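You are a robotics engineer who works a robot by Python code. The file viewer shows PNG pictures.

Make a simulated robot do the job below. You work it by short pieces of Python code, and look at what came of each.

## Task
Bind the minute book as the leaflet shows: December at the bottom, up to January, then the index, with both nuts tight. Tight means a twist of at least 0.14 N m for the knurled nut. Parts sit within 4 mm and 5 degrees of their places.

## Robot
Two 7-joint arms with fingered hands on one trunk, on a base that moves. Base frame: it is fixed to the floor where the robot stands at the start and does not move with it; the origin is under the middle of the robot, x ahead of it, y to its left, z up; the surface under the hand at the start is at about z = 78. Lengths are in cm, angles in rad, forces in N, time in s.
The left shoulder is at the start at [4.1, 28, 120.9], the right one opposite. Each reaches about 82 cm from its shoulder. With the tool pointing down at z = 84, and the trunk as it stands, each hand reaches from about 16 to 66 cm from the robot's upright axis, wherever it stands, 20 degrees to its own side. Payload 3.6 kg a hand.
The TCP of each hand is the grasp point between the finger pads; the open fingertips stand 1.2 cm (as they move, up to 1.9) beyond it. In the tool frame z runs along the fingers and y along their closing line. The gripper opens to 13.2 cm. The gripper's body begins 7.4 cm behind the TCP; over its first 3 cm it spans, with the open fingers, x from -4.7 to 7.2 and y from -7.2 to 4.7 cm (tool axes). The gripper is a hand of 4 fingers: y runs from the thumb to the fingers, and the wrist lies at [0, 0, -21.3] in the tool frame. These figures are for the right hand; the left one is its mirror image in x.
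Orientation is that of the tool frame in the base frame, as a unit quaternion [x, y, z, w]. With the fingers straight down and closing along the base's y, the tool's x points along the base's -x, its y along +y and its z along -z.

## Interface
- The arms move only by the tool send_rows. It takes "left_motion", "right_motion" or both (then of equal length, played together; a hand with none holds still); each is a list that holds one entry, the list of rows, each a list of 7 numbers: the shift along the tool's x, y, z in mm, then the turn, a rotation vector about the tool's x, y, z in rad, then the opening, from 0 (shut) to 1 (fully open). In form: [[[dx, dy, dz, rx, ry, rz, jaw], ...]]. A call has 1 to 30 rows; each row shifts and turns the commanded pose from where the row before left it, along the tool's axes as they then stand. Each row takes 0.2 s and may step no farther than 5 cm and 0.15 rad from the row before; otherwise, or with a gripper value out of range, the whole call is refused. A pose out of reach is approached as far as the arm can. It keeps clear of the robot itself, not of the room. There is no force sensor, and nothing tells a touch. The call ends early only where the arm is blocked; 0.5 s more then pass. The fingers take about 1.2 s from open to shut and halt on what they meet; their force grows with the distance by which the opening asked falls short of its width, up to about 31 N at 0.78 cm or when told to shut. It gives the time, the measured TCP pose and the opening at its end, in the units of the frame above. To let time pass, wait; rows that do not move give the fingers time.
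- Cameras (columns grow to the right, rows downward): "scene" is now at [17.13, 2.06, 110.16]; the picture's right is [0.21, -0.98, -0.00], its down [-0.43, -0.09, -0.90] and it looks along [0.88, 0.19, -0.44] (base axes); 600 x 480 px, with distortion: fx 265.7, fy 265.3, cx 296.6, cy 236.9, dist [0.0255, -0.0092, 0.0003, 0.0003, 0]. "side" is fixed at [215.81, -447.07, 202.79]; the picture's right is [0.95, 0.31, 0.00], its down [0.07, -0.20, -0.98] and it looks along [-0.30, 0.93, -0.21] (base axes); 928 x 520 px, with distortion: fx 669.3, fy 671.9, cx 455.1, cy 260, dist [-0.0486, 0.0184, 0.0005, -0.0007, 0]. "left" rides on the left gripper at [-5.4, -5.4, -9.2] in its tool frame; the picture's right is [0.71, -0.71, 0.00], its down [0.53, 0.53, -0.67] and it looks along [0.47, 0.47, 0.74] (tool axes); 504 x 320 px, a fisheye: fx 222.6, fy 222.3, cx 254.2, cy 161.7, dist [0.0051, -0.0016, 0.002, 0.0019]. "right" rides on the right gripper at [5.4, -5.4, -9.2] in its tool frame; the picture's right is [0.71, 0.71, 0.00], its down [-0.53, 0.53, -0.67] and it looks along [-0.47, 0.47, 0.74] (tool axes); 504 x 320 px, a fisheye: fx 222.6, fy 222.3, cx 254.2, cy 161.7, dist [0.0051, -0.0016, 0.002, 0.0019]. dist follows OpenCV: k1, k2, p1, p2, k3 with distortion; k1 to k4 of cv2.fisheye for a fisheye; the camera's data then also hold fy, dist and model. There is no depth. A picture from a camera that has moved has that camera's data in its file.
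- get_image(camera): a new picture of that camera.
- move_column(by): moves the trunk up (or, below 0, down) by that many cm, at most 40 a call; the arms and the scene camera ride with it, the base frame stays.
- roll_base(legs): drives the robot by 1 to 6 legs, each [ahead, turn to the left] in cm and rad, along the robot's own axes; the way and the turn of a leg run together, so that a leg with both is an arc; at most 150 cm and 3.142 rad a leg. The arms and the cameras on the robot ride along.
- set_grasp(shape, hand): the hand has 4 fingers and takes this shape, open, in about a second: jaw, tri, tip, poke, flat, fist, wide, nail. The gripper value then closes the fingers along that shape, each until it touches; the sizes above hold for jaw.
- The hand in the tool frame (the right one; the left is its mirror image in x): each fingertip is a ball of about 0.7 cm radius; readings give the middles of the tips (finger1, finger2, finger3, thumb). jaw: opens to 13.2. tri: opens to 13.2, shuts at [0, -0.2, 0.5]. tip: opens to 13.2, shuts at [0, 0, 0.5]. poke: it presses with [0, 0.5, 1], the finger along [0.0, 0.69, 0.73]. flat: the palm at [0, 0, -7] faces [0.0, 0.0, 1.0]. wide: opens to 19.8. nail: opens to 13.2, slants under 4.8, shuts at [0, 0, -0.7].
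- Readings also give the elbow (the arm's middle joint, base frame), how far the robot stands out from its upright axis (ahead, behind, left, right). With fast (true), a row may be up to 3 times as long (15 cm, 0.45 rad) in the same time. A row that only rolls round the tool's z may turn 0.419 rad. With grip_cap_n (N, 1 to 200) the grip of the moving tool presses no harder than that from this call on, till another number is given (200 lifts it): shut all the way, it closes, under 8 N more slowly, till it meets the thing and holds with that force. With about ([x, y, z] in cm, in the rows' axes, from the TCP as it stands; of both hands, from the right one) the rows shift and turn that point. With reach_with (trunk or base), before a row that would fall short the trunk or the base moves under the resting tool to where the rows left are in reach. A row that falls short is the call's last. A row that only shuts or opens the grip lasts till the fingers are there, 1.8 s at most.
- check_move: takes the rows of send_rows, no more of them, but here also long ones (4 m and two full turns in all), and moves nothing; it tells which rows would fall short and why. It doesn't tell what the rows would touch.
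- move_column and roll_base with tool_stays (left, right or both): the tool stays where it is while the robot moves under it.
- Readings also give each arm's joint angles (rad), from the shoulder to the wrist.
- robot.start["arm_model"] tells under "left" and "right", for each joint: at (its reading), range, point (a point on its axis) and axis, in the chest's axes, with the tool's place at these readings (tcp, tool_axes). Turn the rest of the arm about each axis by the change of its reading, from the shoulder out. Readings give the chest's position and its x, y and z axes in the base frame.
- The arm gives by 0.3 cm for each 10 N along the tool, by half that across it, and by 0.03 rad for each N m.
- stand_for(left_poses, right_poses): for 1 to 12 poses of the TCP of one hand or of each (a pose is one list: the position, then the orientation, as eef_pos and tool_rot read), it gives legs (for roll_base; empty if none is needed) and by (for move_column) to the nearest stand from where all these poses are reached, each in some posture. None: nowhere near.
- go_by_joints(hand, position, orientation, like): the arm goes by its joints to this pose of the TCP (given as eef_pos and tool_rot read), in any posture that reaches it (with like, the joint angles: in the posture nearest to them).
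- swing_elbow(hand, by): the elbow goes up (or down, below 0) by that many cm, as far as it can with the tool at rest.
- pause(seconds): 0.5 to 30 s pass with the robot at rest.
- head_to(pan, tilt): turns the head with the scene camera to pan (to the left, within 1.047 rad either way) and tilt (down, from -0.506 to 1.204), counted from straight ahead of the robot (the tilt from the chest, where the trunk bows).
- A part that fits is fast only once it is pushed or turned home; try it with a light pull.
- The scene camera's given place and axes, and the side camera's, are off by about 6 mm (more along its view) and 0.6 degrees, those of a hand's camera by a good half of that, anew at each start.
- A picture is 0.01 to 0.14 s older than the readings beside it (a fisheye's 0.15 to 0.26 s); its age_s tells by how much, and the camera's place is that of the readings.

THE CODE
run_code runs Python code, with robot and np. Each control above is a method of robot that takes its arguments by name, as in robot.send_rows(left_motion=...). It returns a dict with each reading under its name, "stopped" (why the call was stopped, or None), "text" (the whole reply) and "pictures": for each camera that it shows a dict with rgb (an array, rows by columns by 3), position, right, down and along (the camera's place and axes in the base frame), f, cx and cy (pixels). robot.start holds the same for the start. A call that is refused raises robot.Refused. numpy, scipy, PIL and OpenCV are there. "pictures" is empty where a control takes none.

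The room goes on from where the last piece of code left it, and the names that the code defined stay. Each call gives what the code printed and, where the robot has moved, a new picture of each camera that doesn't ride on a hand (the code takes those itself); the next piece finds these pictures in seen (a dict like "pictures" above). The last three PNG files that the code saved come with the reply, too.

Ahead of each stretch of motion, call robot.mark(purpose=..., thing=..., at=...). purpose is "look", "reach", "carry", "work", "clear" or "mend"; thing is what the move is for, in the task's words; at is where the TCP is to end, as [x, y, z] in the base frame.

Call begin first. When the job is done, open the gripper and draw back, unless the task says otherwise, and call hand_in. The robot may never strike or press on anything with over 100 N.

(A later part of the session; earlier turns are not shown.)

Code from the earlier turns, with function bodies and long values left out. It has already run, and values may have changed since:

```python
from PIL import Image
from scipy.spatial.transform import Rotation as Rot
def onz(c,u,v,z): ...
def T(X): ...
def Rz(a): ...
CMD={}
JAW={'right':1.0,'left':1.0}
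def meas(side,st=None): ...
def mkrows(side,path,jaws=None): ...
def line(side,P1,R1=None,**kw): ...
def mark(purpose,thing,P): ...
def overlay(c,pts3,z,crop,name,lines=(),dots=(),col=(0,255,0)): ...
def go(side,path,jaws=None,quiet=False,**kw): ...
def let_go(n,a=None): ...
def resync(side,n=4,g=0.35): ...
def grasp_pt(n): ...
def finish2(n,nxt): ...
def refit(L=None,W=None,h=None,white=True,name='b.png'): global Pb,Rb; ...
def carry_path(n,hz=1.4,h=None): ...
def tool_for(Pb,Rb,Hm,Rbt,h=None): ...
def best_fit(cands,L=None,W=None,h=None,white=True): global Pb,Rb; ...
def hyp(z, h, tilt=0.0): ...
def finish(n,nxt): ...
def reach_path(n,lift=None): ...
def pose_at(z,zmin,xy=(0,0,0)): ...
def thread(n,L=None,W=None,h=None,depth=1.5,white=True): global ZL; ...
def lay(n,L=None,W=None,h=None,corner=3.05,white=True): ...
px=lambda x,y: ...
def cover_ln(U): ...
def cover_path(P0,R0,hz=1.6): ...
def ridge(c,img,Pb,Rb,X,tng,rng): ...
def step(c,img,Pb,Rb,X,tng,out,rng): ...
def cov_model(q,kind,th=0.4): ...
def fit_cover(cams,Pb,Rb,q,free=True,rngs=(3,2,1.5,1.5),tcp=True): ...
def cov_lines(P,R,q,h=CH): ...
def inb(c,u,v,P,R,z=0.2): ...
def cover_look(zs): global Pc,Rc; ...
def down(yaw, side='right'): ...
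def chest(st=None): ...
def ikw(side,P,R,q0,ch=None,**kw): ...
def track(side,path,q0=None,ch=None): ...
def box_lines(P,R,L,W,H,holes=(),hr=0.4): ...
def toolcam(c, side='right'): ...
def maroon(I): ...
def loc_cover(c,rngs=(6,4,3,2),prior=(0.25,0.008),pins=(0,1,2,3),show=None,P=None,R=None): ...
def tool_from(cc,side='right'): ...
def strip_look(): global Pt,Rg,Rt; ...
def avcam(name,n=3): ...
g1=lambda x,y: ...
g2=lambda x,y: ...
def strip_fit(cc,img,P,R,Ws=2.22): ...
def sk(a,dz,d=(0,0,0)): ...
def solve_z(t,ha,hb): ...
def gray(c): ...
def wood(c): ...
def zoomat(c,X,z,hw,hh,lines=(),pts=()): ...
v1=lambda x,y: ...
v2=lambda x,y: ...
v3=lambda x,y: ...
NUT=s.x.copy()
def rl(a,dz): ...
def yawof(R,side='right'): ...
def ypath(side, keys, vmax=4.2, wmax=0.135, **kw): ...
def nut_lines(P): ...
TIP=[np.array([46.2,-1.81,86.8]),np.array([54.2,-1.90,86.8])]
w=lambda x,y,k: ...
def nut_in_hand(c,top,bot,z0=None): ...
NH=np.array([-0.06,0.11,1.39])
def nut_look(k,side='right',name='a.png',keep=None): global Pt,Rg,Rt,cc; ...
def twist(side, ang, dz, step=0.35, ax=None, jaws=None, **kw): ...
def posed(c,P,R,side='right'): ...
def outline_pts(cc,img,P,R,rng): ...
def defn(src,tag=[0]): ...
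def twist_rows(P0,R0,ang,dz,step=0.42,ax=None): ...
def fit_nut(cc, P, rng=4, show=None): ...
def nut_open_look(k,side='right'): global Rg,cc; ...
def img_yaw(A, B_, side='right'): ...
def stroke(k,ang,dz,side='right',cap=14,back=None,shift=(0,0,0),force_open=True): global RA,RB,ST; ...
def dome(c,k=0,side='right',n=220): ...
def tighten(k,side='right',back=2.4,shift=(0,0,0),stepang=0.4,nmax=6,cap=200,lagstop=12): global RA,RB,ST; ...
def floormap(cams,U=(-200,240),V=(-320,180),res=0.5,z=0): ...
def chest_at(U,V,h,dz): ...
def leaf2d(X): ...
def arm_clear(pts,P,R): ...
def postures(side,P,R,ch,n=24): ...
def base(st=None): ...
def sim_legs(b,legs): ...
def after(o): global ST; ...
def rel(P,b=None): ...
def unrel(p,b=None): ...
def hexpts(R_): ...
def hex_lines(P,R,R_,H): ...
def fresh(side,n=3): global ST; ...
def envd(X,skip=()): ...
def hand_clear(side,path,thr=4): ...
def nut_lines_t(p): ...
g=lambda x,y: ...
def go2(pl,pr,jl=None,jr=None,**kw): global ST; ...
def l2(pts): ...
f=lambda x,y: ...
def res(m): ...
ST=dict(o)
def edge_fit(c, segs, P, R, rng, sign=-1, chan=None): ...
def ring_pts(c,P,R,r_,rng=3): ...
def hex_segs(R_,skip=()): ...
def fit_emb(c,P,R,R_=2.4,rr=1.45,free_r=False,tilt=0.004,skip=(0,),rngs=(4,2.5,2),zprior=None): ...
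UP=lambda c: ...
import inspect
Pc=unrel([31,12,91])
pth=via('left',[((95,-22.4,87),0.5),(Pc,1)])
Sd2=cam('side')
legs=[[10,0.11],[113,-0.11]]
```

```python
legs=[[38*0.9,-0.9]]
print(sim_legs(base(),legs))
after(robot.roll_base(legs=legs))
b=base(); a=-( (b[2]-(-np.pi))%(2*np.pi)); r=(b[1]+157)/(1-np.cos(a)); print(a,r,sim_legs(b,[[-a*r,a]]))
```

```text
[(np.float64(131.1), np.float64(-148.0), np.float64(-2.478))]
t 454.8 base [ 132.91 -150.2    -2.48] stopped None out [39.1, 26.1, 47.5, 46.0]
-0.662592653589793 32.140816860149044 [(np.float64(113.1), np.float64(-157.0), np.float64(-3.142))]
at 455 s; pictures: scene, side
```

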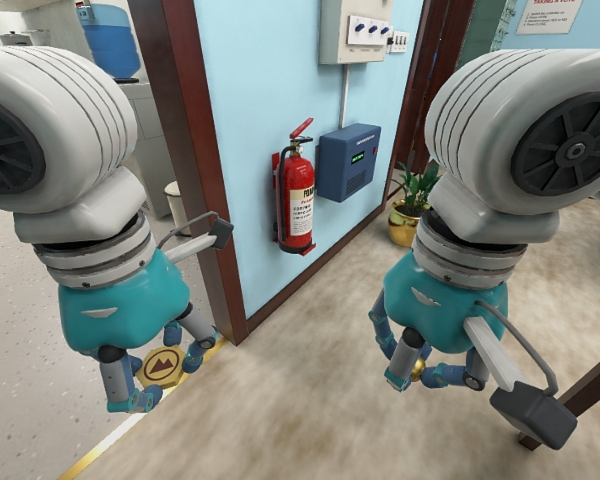

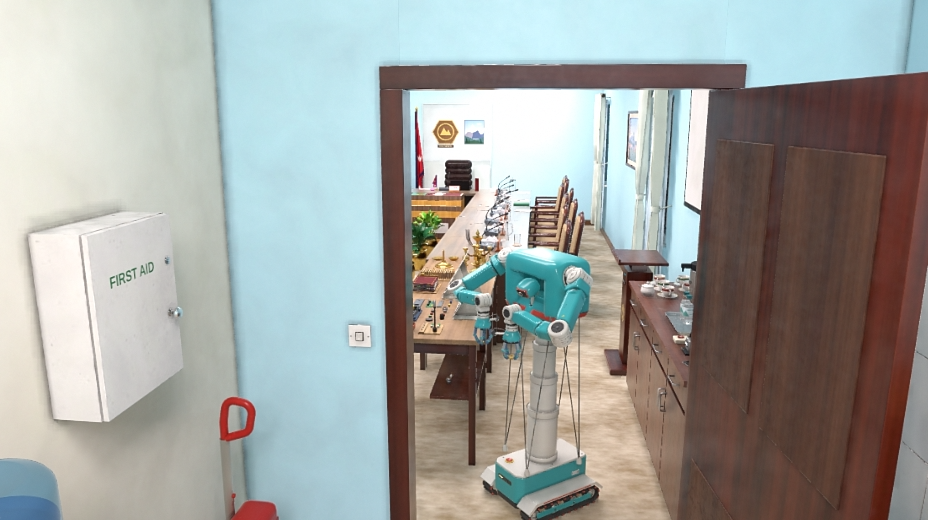

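```python
legs=[[26*0.6626,-0.6626],[20,0]]
print(sim_legs(base(),legs))
after(robot.roll_base(legs=legs))
print(T(ST['left_elbow']).round(0),T(ST['right_elbow']).round(0))
```

```text
[(np.float64(116.9), np.float64(-155.7), np.float64(-3.142)), (np.float64(96.9), np.float64(-155.7), np.float64(-3.142))]
t 458.8 base [  96.87 -157.29   -3.13] stopped None out [39.0, 26.0, 47.5, 46.0]
[  72. -198.  109.] [  70. -117.  110.]
at 459 s; pictures: scene, side
```

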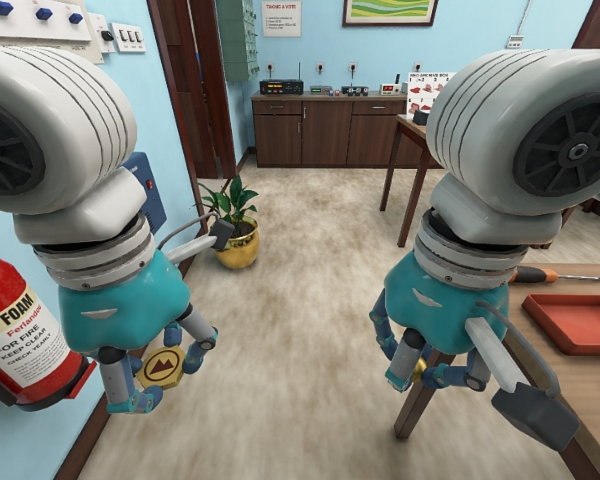

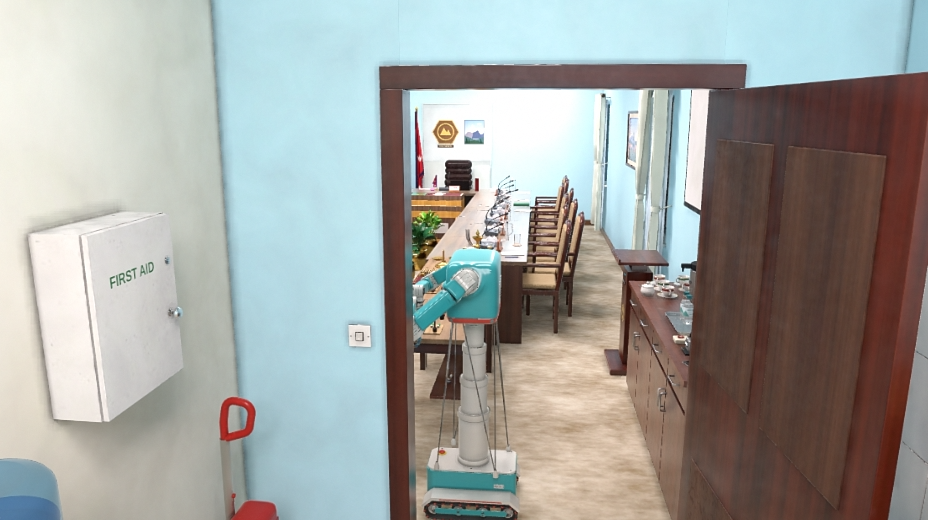

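```python
legs=[[54,-0.012],[36*np.pi/2,-np.pi/2]]
print(sim_legs(base(),legs))
after(robot.roll_base(legs=legs))
print(T(ST['left_elbow']).round(0),T(ST['right_elbow']).round(0))
```

```text
[(np.float64(42.9), np.float64(-157.3), np.float64(-3.147)), (np.float64(7.1), np.float64(-121.1), np.float64(-4.718))]
t 466.5 base [   2.67 -121.31    1.58] stopped None out [39.1, 25.0, 47.3, 46.2]
[-39. -96. 109.] [ 42. -94. 111.]
at 466 s; pictures: scene, side
```

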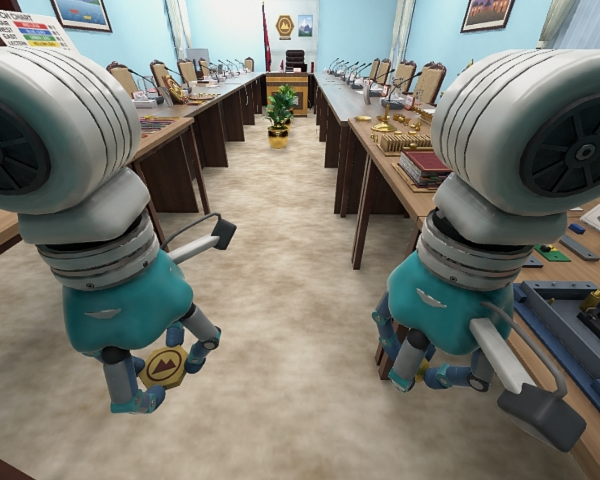

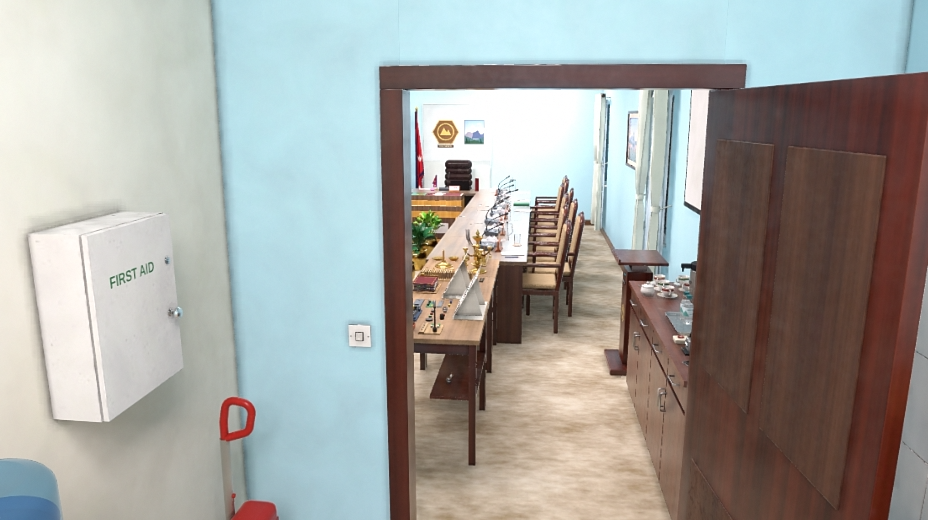

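```python
qL=np.array(ST['left_joint angles']); print(qL, chest()[0], base())
def sim_arm(side,st,dz,keys,q0,n=10):
    ch=chest_at(*st,dz); q=q0.copy(); out=[]
    for (P0,y0),(P1,y1) in zip(keys[:-1],keys[1:]):
        worst=0; cl=[]
        for s in np.linspace(0,1,n):
            P=np.array(P0)+(np.array(P1)-P0)*s; q,e,pts=ikw(side,P,down(y0+(y1-y0)*s,side),q,ch); worst=max(worst,e); cl.append(arm_clear(pts,P,None))
        out.append((q.round(2),round(worst,2),pts[3].round(0),np.min(cl,0).round(1),round(np.linalg.norm(pts[5]-pts[1]),1)))
    return out
for st,dz in [((17.5,-2,-0.6),0),((17.5,-2,-0.6),-8),((17.5,-2,-0.7),-5),((17.5,-4,-0.5),-8),((17.5,-6,-0.6),-8)]:
    P0=np.array([st[0],st[1],0])+Rz(st[2])@[31,12,91]
    print(st,dz)
    for r in sim_arm('left',st,dz,[(P0,st[2]-0.73),((52.8,-13.5,86.2),-1.06),((62,15,90),-1.4),((88.84,17.08,88),-1.61),((88.84,17.08,79.25),-1.61),((88.84,17.08,88),-1.61),((62,15,90),-1.6),((47,-13.45,86.2),-1.58)],qL): print('  ',*r)
```

```text
[ 0.77  0.61 -1.1   2.12 -2.17  1.75 -0.04] [   2.52 -121.04  126.31] [   2.67 -121.31    1.58]
(17.5, -2, -0.6) 0
   [ 0.75  0.48 -1.1   1.81 -2.26  1.65  0.05] 0.0 [ 60.  15. 107.] [12.7 12.4] 41.7
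   [ 0.37  1.49 -0.92  2.26 -2.    1.19 -0.65] 0.0 [ 58.  41. 123.] [8.2 2.7] 30.9
   [ 0.76  1.1  -0.94  0.98 -1.7   1.27 -1.82] 0.0 [ 64.  30. 118.] [ 4.4 -0.5] 55.7
   [ 0.76  0.86 -0.96  0.59 -1.71  1.13 -2.01] 0.0 [ 64.  24. 113.] [7.1 0.8] 59.1
   [ 0.76  1.1  -0.94  0.98 -1.7   1.27 -1.82] 0.0 [ 64.  30. 118.] [7.1 0.8] 55.7
   [ 0.39  1.49 -0.95  2.26 -2.    1.18 -0.85] 0.0 [ 58.  41. 123.] [ 4.4 -0.5] 30.9
   [ 0.75  0.42 -1.19  1.9  -2.3   1.69 -0.31] 0.0 [ 59.  13. 106.] [9.1 2.9] 39.7
(17.5, -2, -0.6) -8
   [ 0.85  0.51 -1.    1.95 -2.11  1.81  0.14] 0.0 [ 62.  13. 102.] [11.3 13.5] 38.5
   [ 0.3   1.61 -0.61  2.38 -1.77  1.31 -0.68] 0.0 [ 57.  42. 119.] [8.2 1.6] 27.9
   [ 0.75  1.19 -0.74  1.14 -1.76  1.48 -1.76] 0.0 [ 64.  32. 112.] [ 4.4 -2.8] 53.7
   [ 0.7   1.04 -0.78  0.95 -1.82  1.32 -1.84] 0.0 [ 64.  29. 108.] [ 7.5 -1.9] 56.0
   [ 0.75  1.19 -0.74  1.14 -1.76  1.48 -1.76] 0.0 [ 64.  32. 112.] [ 7.5 -1.9] 53.7
   [ 0.3   1.61 -0.61  2.38 -1.77  1.31 -0.88] 0.0 [ 57.  42. 119.] [ 4.4 -2.8] 27.9
   [ 0.85  0.43 -1.07  2.04 -2.14  1.86 -0.21] 0.0 [ 60.  11. 101.] [9.1 2. ] 36.4
(17.5, -2, -0.7) -5
   [ 0.74  0.6  -1.    2.01 -2.17  1.76  0.18] 0.0 [ 63.  13. 104.] [10.2 14.9] 37.2
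   [ 0.16  1.76 -0.71  2.42 -1.87  1.07 -0.6 ] 0.0 [ 60.  40. 126.] [8.2 0.2] 26.8
   [ 0.57  1.33 -0.75  1.23 -1.66  1.34 -1.73] 0.0 [ 65.  32. 116.] [ 4.4 -2.1] 52.4
   [ 0.54  1.16 -0.8   1.02 -1.73  1.2  -1.81] 0.0 [ 65.  29. 111.] [ 7.6 -2.1] 55.2
   [ 0.57  1.33 -0.74  1.23 -1.66  1.34 -1.73] 0.0 [ 65.  32. 116.] [ 7.6 -2.1] 52.4
   [ 0.15  1.76 -0.7   2.42 -1.87  1.07 -0.8 ] 0.0 [ 60.  40. 126.] [ 4.4 -2.1] 26.8
   [ 0.73  0.5  -1.06  2.09 -2.23  1.83 -0.19] 0.0 [ 61.  11. 102.] [9.1 0.9] 35.2
(17.5, -4, -0.5) -8
   [ 0.89  0.47 -1.03  1.92 -2.11  1.8   0.07] 0.0 [ 60.  14. 102.] [12.7 12.1] 39.3
   [ 0.43  1.5  -0.68  2.3  -1.78  1.4  -0.78] 0.0 [ 55.  42. 117.] [8.2 4. ] 29.8
   [ 0.9   1.05 -0.81  0.97 -1.8   1.49 -1.86] 0.0 [ 63.  29. 112.] [ 4.4 -1.2] 55.8
   [ 0.85  0.9  -0.84  0.75 -1.84  1.33 -1.97] 0.0 [ 62.  26. 108.] [7.3 0.6] 58.0
   [ 0.9   1.05 -0.81  0.97 -1.8   1.49 -1.86] 0.0 [ 63.  29. 112.] [7.3 0.6] 55.8
   [ 0.44  1.5  -0.68  2.3  -1.78  1.4  -0.98] 0.0 [ 55.  42. 117.] [ 4.4 -1.2] 29.8
   [ 0.88  0.4  -1.1   2.02 -2.13  1.84 -0.28] 0.0 [ 59.  12. 101.] [9.1 4.2] 36.8
(17.5, -6, -0.6) -8
   [ 0.79  0.62 -0.98  2.09 -2.1   1.82  0.15] 0.0 [ 62.  13. 102.] [10.1 15.2] 35.2
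   [ 0.16  1.81 -0.59  2.38 -1.72  1.1  -0.78] 0.0 [ 55.  40. 125.] [8.2 2.8] 27.7
   [ 0.69  1.25 -0.7   1.13 -1.73  1.46 -1.83] 0.0 [ 63.  30. 113.] [ 4.4 -1.2] 53.7
   [ 0.64  1.1  -0.75  0.95 -1.79  1.31 -1.91] 0.0 [ 63.  27. 109.] [ 7.4 -0.1] 56.0
   [ 0.69  1.25 -0.7   1.13 -1.73  1.46 -1.83] 0.0 [ 63.  30. 113.] [ 7.4 -0.1] 53.7
   [ 0.13  1.81 -0.56  2.38 -1.72  1.11 -0.98] 0.0 [ 55.  40. 125.] [ 4.4 -1.2] 27.7
   [ 0.76  0.51 -1.04  2.18 -2.16  1.9  -0.21] 0.0 [ 60.  11. 100.] [9.1 3.4] 32.9
at 466 s; pictures: none, as the robot has not moved
```

```python
b=base(); legs=[[106.5,-(b[2]-np.pi/2)],[9.5*1.42,-1.42]]
print(sim_legs(b,legs))
after(robot.roll_base(legs=legs))
print(meas('right')[0].round(1),meas('left')[0].round(1))
```

```text
[(np.float64(2.2), np.float64(-14.8), np.float64(1.571)), (np.float64(10.3), np.float64(-5.4), np.float64(0.151))]
t 476.1 base [10.01  0.41  0.15] stopped None out [39.0, 25.8, 47.2, 46.3]
[42.  -6.9 91. ] [38.3 17.  91. ]
at 476 s; pictures: scene, side
```

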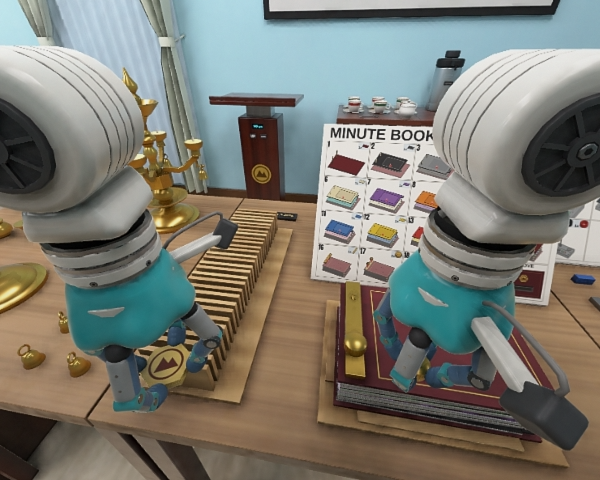

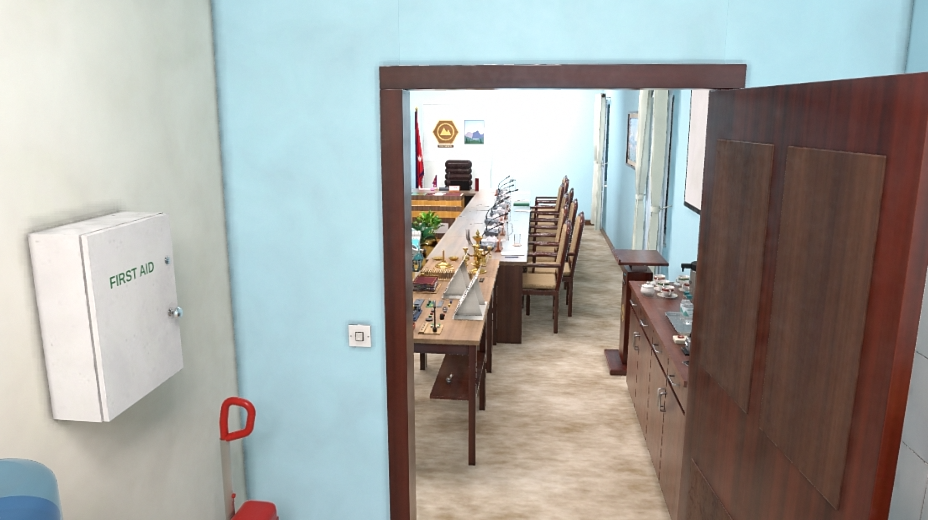

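```python
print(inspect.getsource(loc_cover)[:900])
Rg=avcam('right',3); cc=loc_cover(Rg,show='a.png'); Pt,Rt=tool_from(cc); print(Pt-meas('right')[0],(Rot.from_matrix(Rt@meas('right')[1].T).as_rotvec()*1000).round(1))
y0=yawof(CMD['right'][1]); print(y0)
Rh=down(-0.1); Ph=TIP[1]+[0,0,1.0]-Rh@NH; turn=(-0.1-y0)%(2*np.pi); print(Ph,turn)
pth=ypath('right',[((52.5,-2.7,90.8),turn*0.75),(Ph,turn)],wmax=0.38)
print(len(pth),track('right',pth)[-1][0].round(2))
print(robot.check_move(right_motion=[mkrows('right',pth+twist_rows(Ph,Rh,5.4,-1.3))])['text'][:400])
```

```text
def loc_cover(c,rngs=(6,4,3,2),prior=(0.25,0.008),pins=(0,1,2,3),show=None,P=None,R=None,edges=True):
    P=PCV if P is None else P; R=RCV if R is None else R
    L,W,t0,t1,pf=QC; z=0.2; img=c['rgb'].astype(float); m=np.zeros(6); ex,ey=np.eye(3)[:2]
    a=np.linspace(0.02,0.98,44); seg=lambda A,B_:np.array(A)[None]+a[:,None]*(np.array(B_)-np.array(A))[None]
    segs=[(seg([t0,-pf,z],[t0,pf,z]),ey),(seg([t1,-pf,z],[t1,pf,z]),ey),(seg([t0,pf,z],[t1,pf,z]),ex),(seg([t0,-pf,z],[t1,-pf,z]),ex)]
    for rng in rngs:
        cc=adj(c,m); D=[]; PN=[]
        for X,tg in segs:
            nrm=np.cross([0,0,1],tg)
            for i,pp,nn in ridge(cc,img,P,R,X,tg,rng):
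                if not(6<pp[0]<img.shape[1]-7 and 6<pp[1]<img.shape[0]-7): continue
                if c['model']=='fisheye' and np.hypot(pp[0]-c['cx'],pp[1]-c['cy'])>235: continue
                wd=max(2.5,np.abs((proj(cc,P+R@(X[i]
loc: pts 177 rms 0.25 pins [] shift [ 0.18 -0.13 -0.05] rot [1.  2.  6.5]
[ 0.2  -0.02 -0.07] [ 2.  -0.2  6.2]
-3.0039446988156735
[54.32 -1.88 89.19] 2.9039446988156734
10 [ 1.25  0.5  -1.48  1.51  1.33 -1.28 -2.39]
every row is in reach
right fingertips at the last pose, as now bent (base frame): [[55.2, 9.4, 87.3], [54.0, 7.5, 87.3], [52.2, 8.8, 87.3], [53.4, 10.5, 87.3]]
at 476 s; pictures: scene, side, a.png
```

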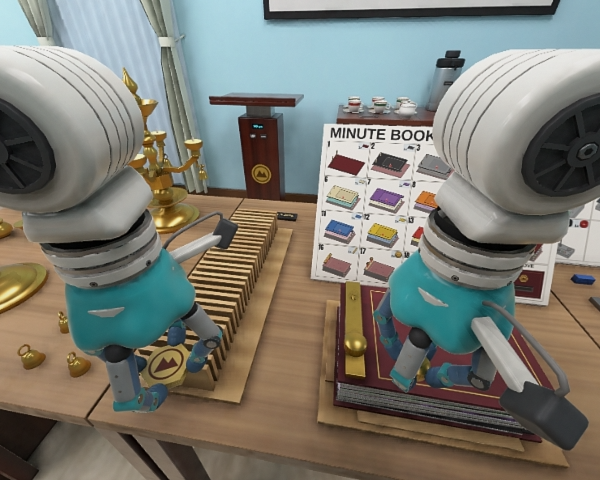

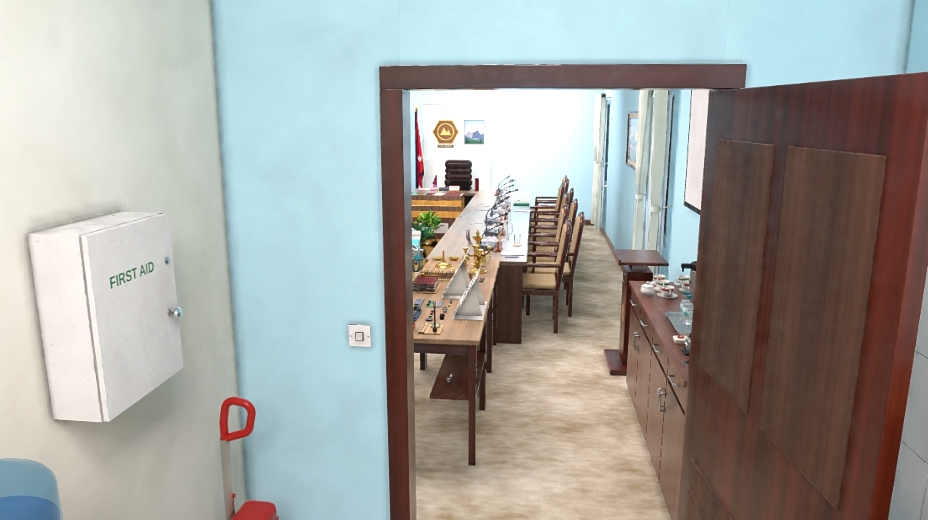

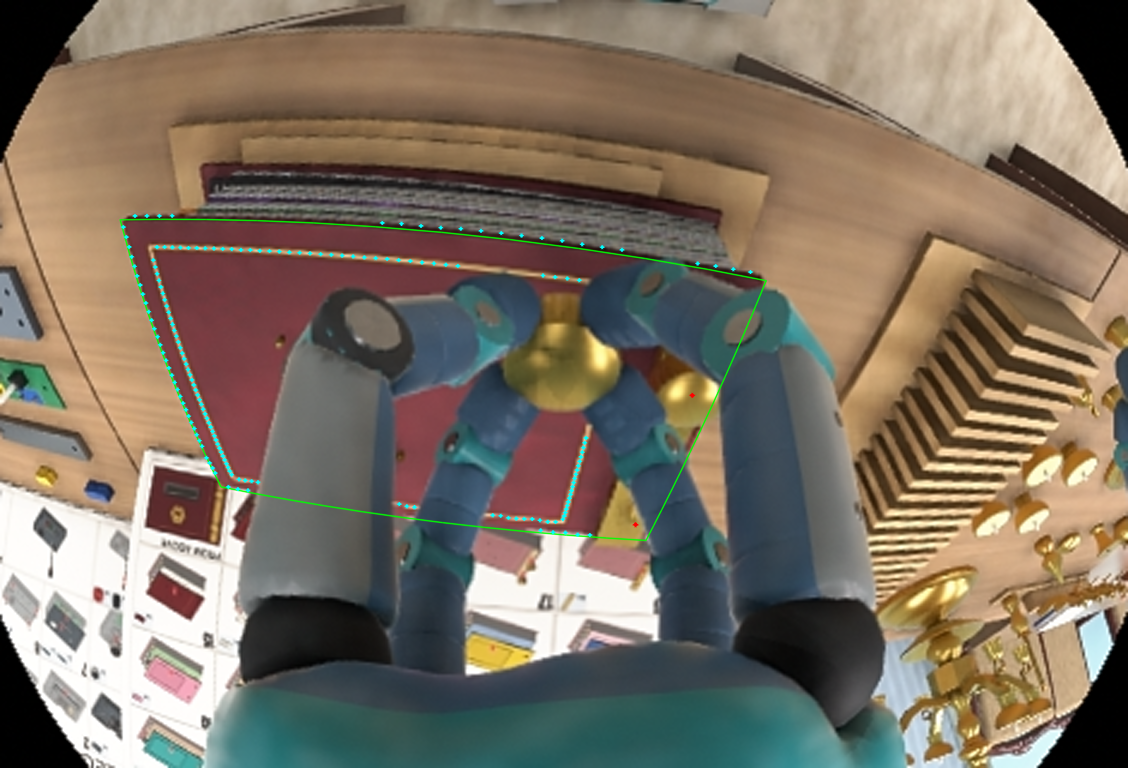

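```python
pth=ypath('right',[((52.5,-2.7,90.8),turn*0.75),(Ph-[0.1,0,0],turn)],wmax=0.28)
Pl0,Rl0=CMD['left']; n=len(pth); f=(1-np.cos(np.pi*np.arange(1,n+1)/n))/2
pl=[(Pl0+np.array([-1.5,3.5,0])*x,Rl0) for x in f]
mark('carry','second knurled nut',TIP[1]+[0,0,1.05])
go2(pl,pth,fast=True,grip_cap_n=16)
ST=dict(robot.pause(seconds=0.5))
a=nut_look(1)
Image.fromarray(np.hstack([a,overlay(toolcam(Rg),[],7,(200,75,310,195),None,nut_lines_t(NH))])).save('a.png')
```

```text
left t 479.0 TCP [36.96 20.44 90.87] err [ 0.14 -0.07 -0.17] [-2.  2.  0.] w 4.04 q [ 0.72  0.72 -1.08  2.2  -2.16  1.72 -0.06] elbow [ 27.  47. 110.] None
right t 479.0 TCP [54.26 -1.77 89.03] err [ 0.04  0.1  -0.16] [ 1. -3.  0.] w 2.08 q [ 1.23  0.51 -1.46  1.53  1.31 -1.3  -2.39] elbow [ 47. -29. 119.] None
loc: pts 199 rms 0.28 pins [ 0.1 -0.3 -0.1 -0.1 -0.2 -0.2] shift [ 0.1  -0.01 -0.11] rot [2.9 2.  4.6]
tool-cmd [ 0.23  0.08 -0.1 ] [2.3 2.3 4.7] nut base - tip [0.13 0.08 0.9 ]
at 480 s; pictures: scene, side, a.png
```

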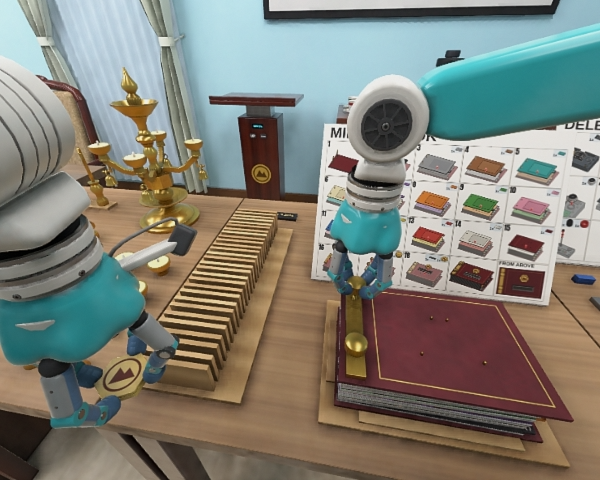

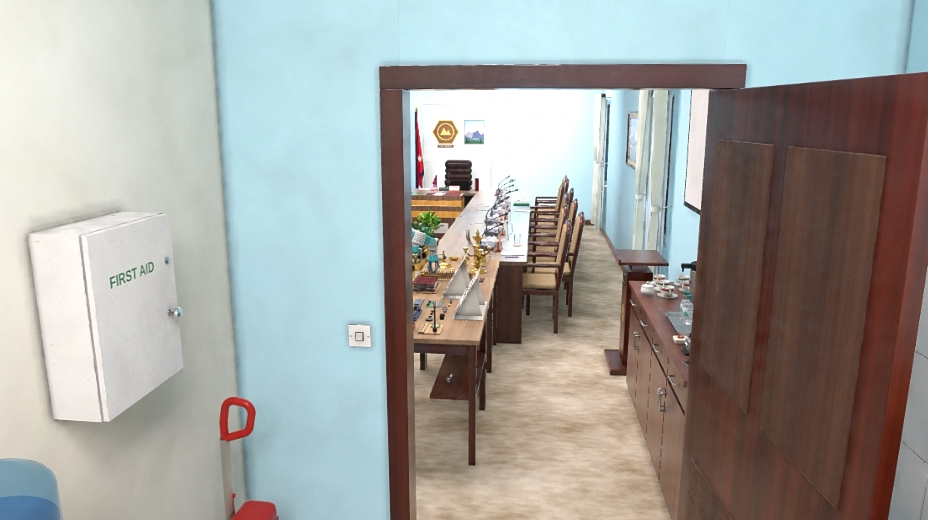

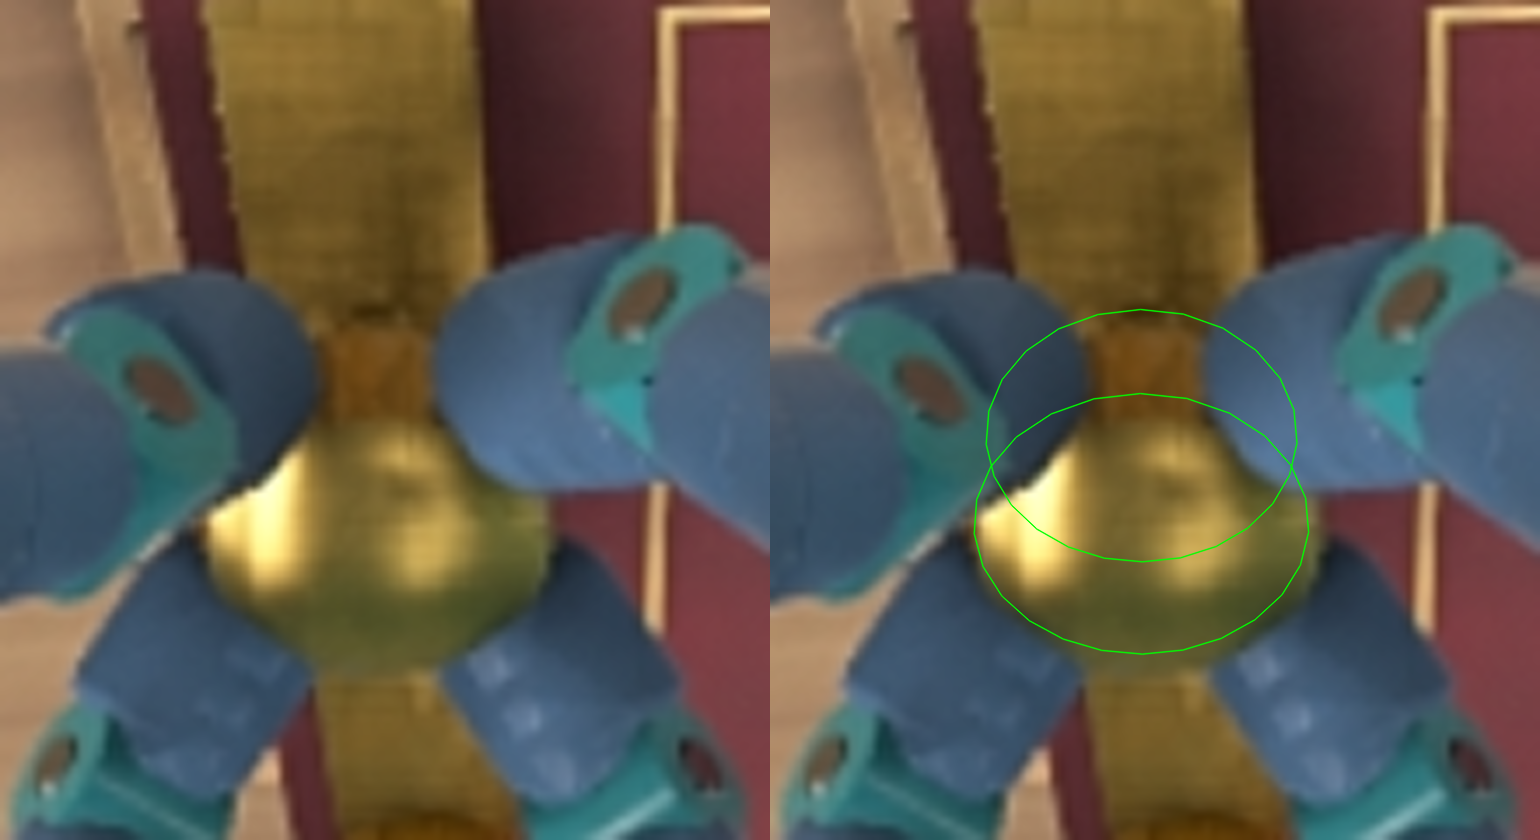

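```python
L6=avcam('left',3); S6=avcam('scene',3)
print(JAW,ST['left_width'],ST['left_fingertips'])
a=overlay(L6,[],5,(170,70,340,210),None); b_=overlay(S6,[],5,(40,310,210,450),None)
Image.fromarray(np.hstack([a,b_])).save('a.png')
```

```text
{'right': 0.0, 'left': 0.2} 4.07 [[-2.37, -0.08, 0.43], [0.03, 2.62, 0.39], [2.51, -0.01, 0.39], [0.03, -2.4, 0.35]]
at 480 s; pictures: a.png
```

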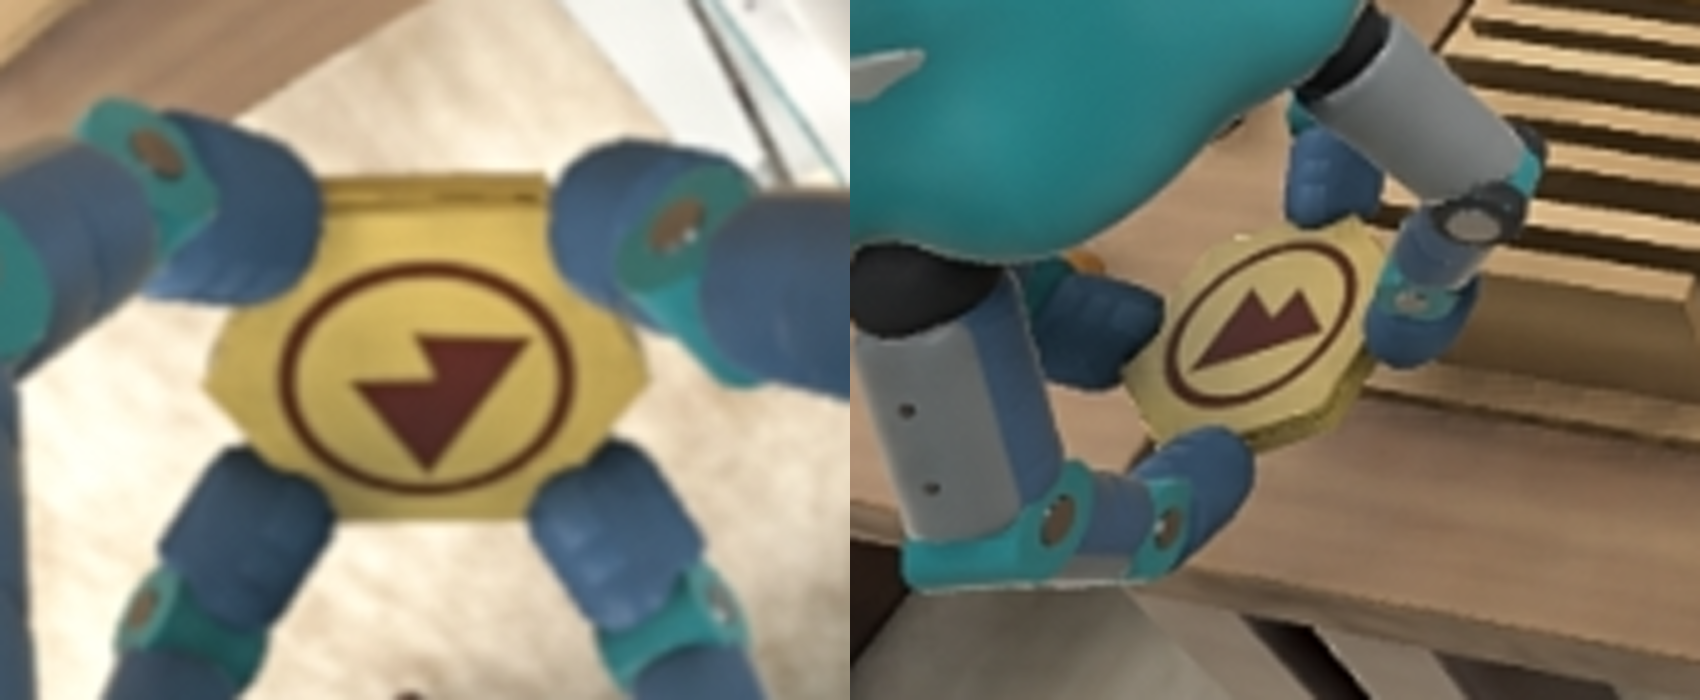

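```python
ft=np.array([robot.get_image(camera='right')['right_fingertips'] for i in range(4)]) if 'right_fingertips' in robot.get_image(camera='right') else np.array([ST['right_fingertips']])
print(ft.mean(0).round(2), 'centre',((ft.mean(0)[0,0]+ft.mean(0)[2,0])/2).round(3),((ft.mean(0)[1,1]+ft.mean(0)[3,1])/2).round(3))
cv=lambda p:(200+(p[0]+.5)/7-.5,75+(p[1]+.5)/7-.5)
x=nut_in_hand(Rg,[cv(p) for p in [(335,424),(375,418),(420,421),(204,520),(550,518),(547,560)]],[cv(p) for p in [(335,326),(375,320),(420,323)]])
print(NUT)
Image.fromarray(np.hstack([overlay(toolcam(Rg),[],9,(215,100,295,185),None),overlay(toolcam(Rg),[],9,(215,100,295,185),None,nut_lines_t(x))])).save('a.png')
```

```text
[[ 1.63  0.    0.35]
 [ 0.05  1.67  0.55]
 [-1.54  0.02  0.47]
 [ 0.03 -1.46  0.47]] centre 0.045 0.105
[ 0.19 -0.09  0.65] 0.029
[44.22  7.41 78.13  1.3   1.19]
at 480 s; pictures: a.png
```

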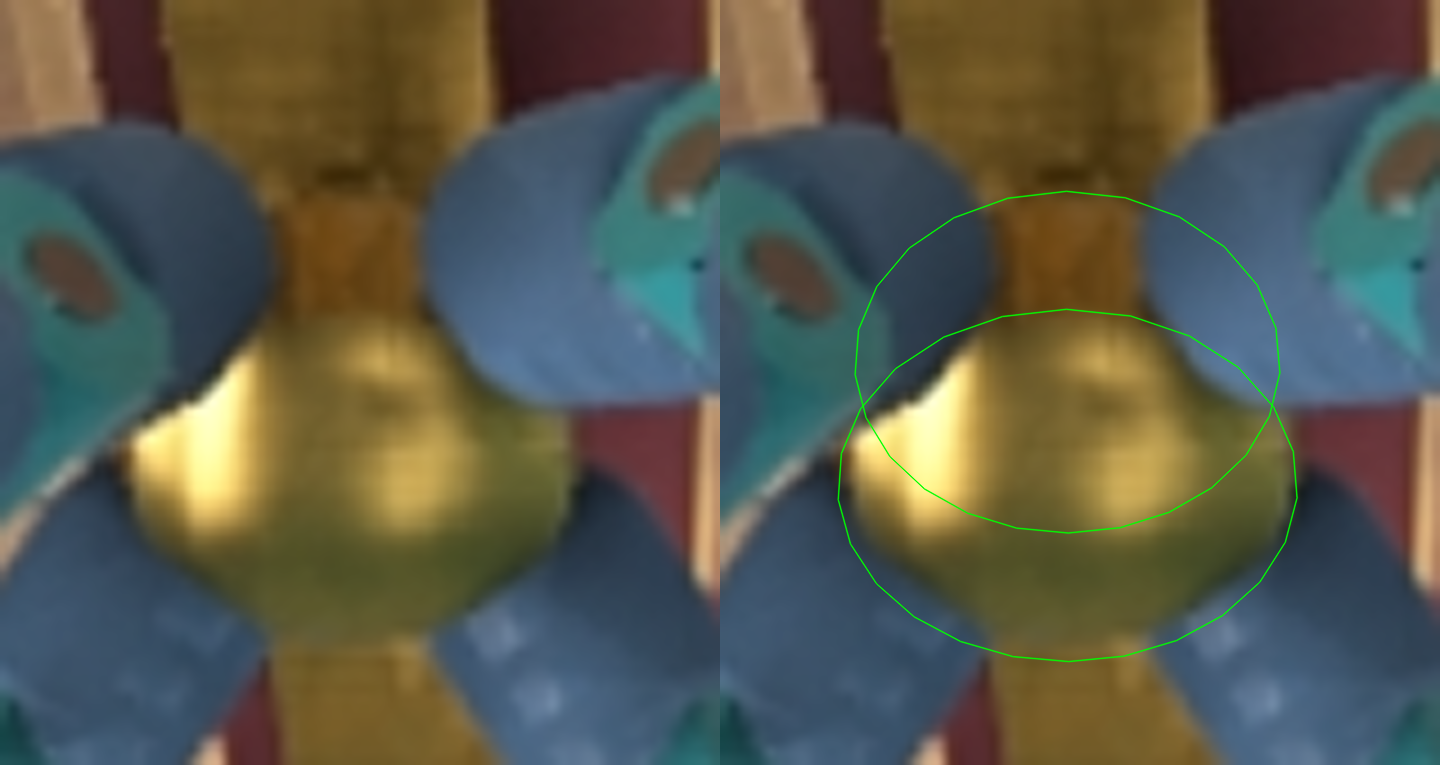

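```python
NH=np.array([0.01,0.11,1.15])
e=Pt+Rt@NH-TIP[1]; print(e)
P1=CMD['right'][0]-e+[0,0,0.25]
go('right',line('right',P1,vmax=0.6)); ST=dict(robot.pause(seconds=0.5))
a=nut_look(1)
```

```text
[0.18 0.02 1.14]
t 480.6 rows 3 TCP [54.13 -1.88 88.25] err [ 0.08  0.02 -0.05] [ 2. -1. -2.] w 2.04 q [ 1.22  0.5  -1.47  1.52  1.3  -1.29 -2.39] elbow [ 48. -29. 118.] stopped None
loc: pts 195 rms 0.28 pins [ 0.2 -0.4 -0.2 -0.2 -0.2 -0. ] shift [ 0.15 -0.02 -0.04] rot [2.8 1.7 5.3]
tool-cmd [ 0.26  0.08 -0.  ] [3.4 2.8 3.5] nut base - tip [0.02 0.   0.35]
at 481 s; pictures: scene, side, a.png
```

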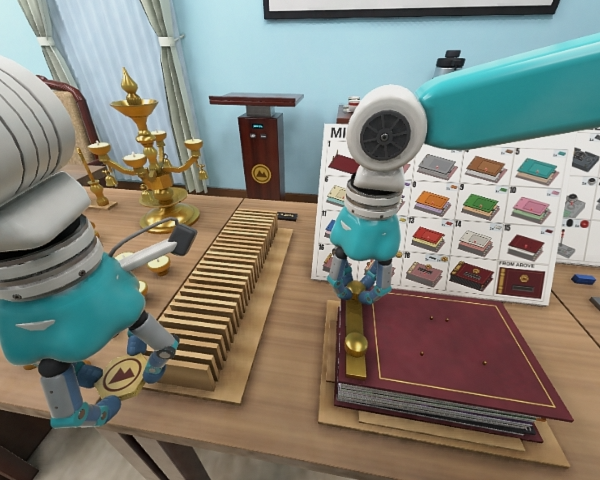

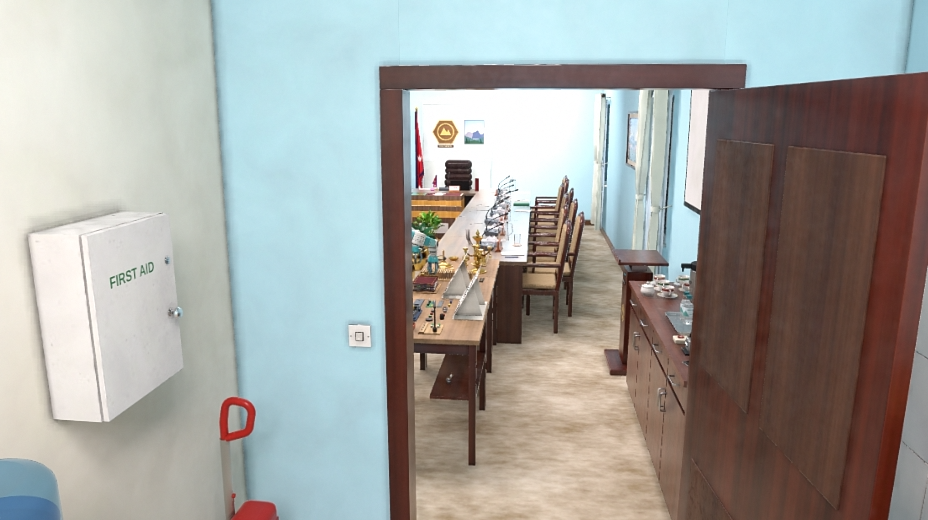

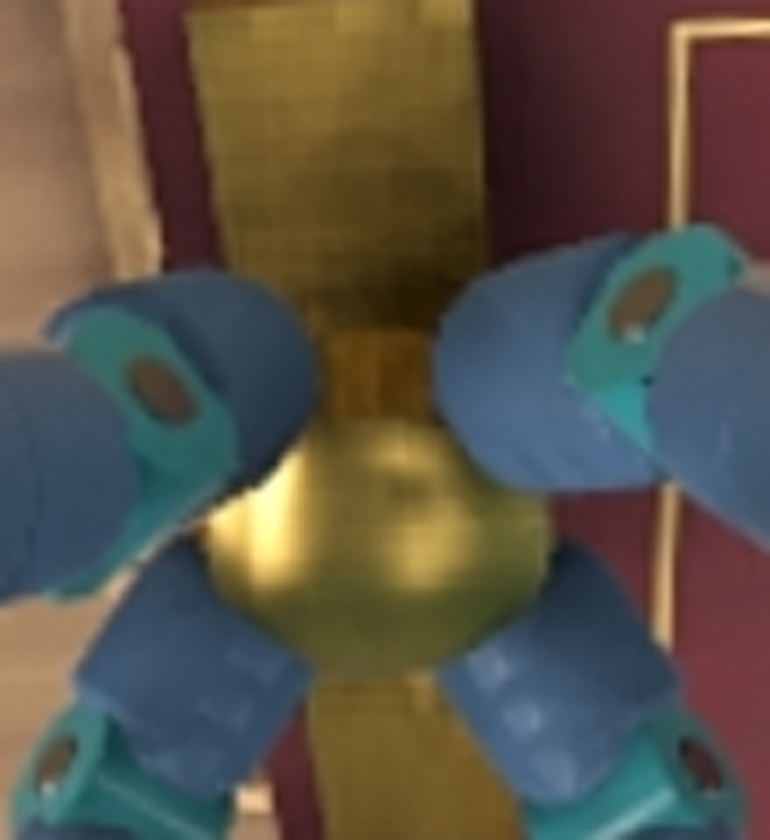

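```python
P1=CMD['right'][0]+[0,0,-0.72]
go('right',line('right',P1,vmax=0.25)); ST=dict(robot.pause(seconds=0.5))
a2=nut_look(1,keep=a); print(ST['right_fingertips'])
```

```text
t 482.6 rows 5 TCP [54.   -1.85 87.49] err [-0.05  0.05 -0.09] [ 3. -2. -2.] w 2.04 q [ 1.21  0.49 -1.47  1.5   1.29 -1.28 -2.4 ] elbow [ 47. -29. 118.] stopped None
loc: pts 191 rms 0.27 pins [ 0.2 -0.3 -0.1 -0.1 -0.2 -0.1] shift [ 0.1  -0.03  0.02] rot [2.2 1.2 5.1]
tool-cmd [ 0.29  0.11 -0.  ] [3.9 4.6 3.7] nut base - tip [ 0.05  0.04 -0.37]
[[1.66, -0.04, 0.34], [0.05, 1.67, 0.55], [-1.54, 0.02, 0.47], [0.03, -1.46, 0.47]]
at 483 s; pictures: scene, side, a.png
```

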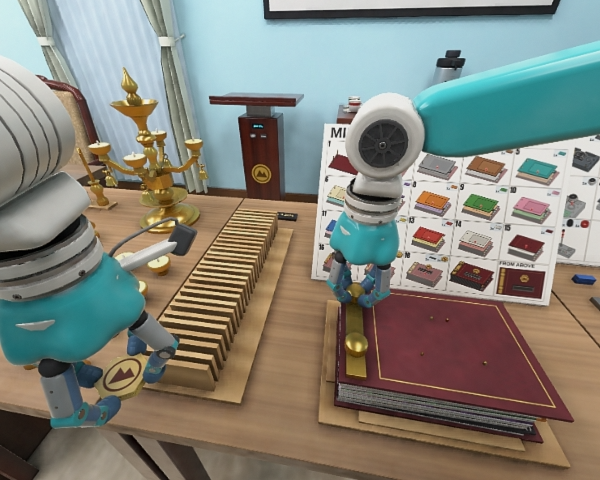

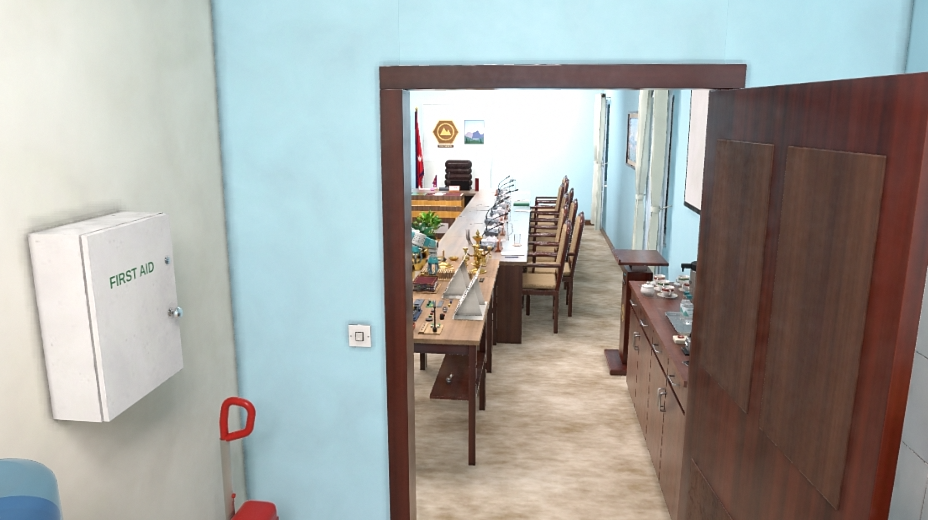

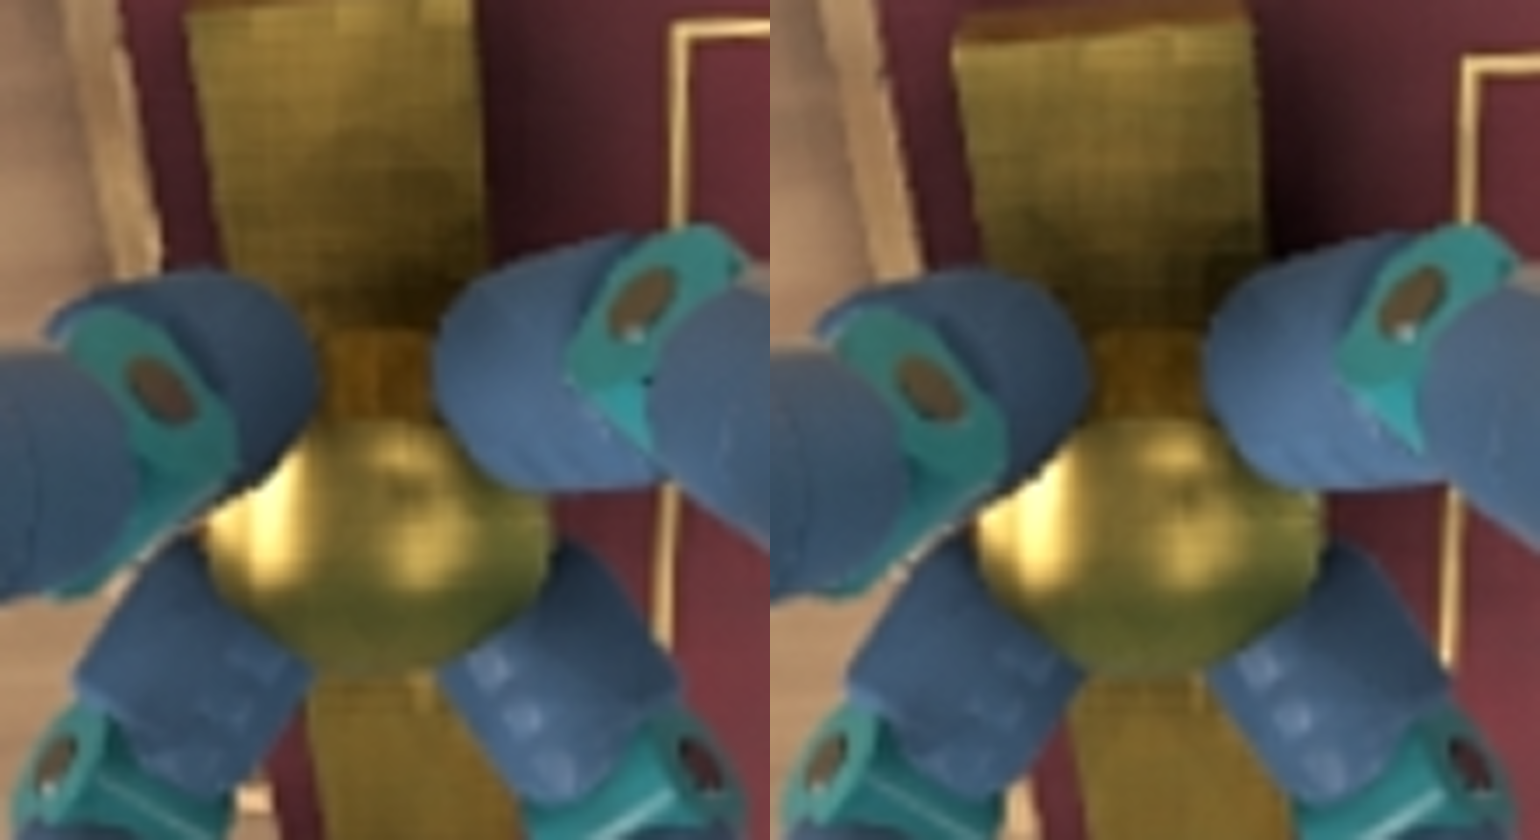

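```python
P1=CMD['right'][0]+[-0.03,-0.02,-0.2]
go('right',line('right',P1,vmax=0.15)); ST=dict(robot.pause(seconds=0.5))
a3=nut_look(1,keep=a2); print(ST['right_fingertips'])
```

```text
t 484.2 rows 3 TCP [54.17 -1.78 87.55] err [0.15 0.15 0.17] [ 3. -2.  0.] w 2.06 q [ 1.2   0.49 -1.47  1.5   1.29 -1.28 -2.4 ] elbow [ 47. -29. 118.] stopped None
loc: pts 188 rms 0.28 pins [ 0.2 -0.3 -0.2 -0.1 -0.3 -0.2] shift [ 0.1  -0.03  0.02] rot [1.7 0.7 4.9]
tool-cmd [0.32 0.14 0.13] [3.9 3.2 4.6] nut base - tip [ 0.05  0.04 -0.44]
[[1.66, -0.04, 0.34], [0.05, 1.67, 0.55], [-1.54, 0.02, 0.47], [0.01, -1.49, 0.37]]
at 485 s; pictures: scene, side, a.png
```

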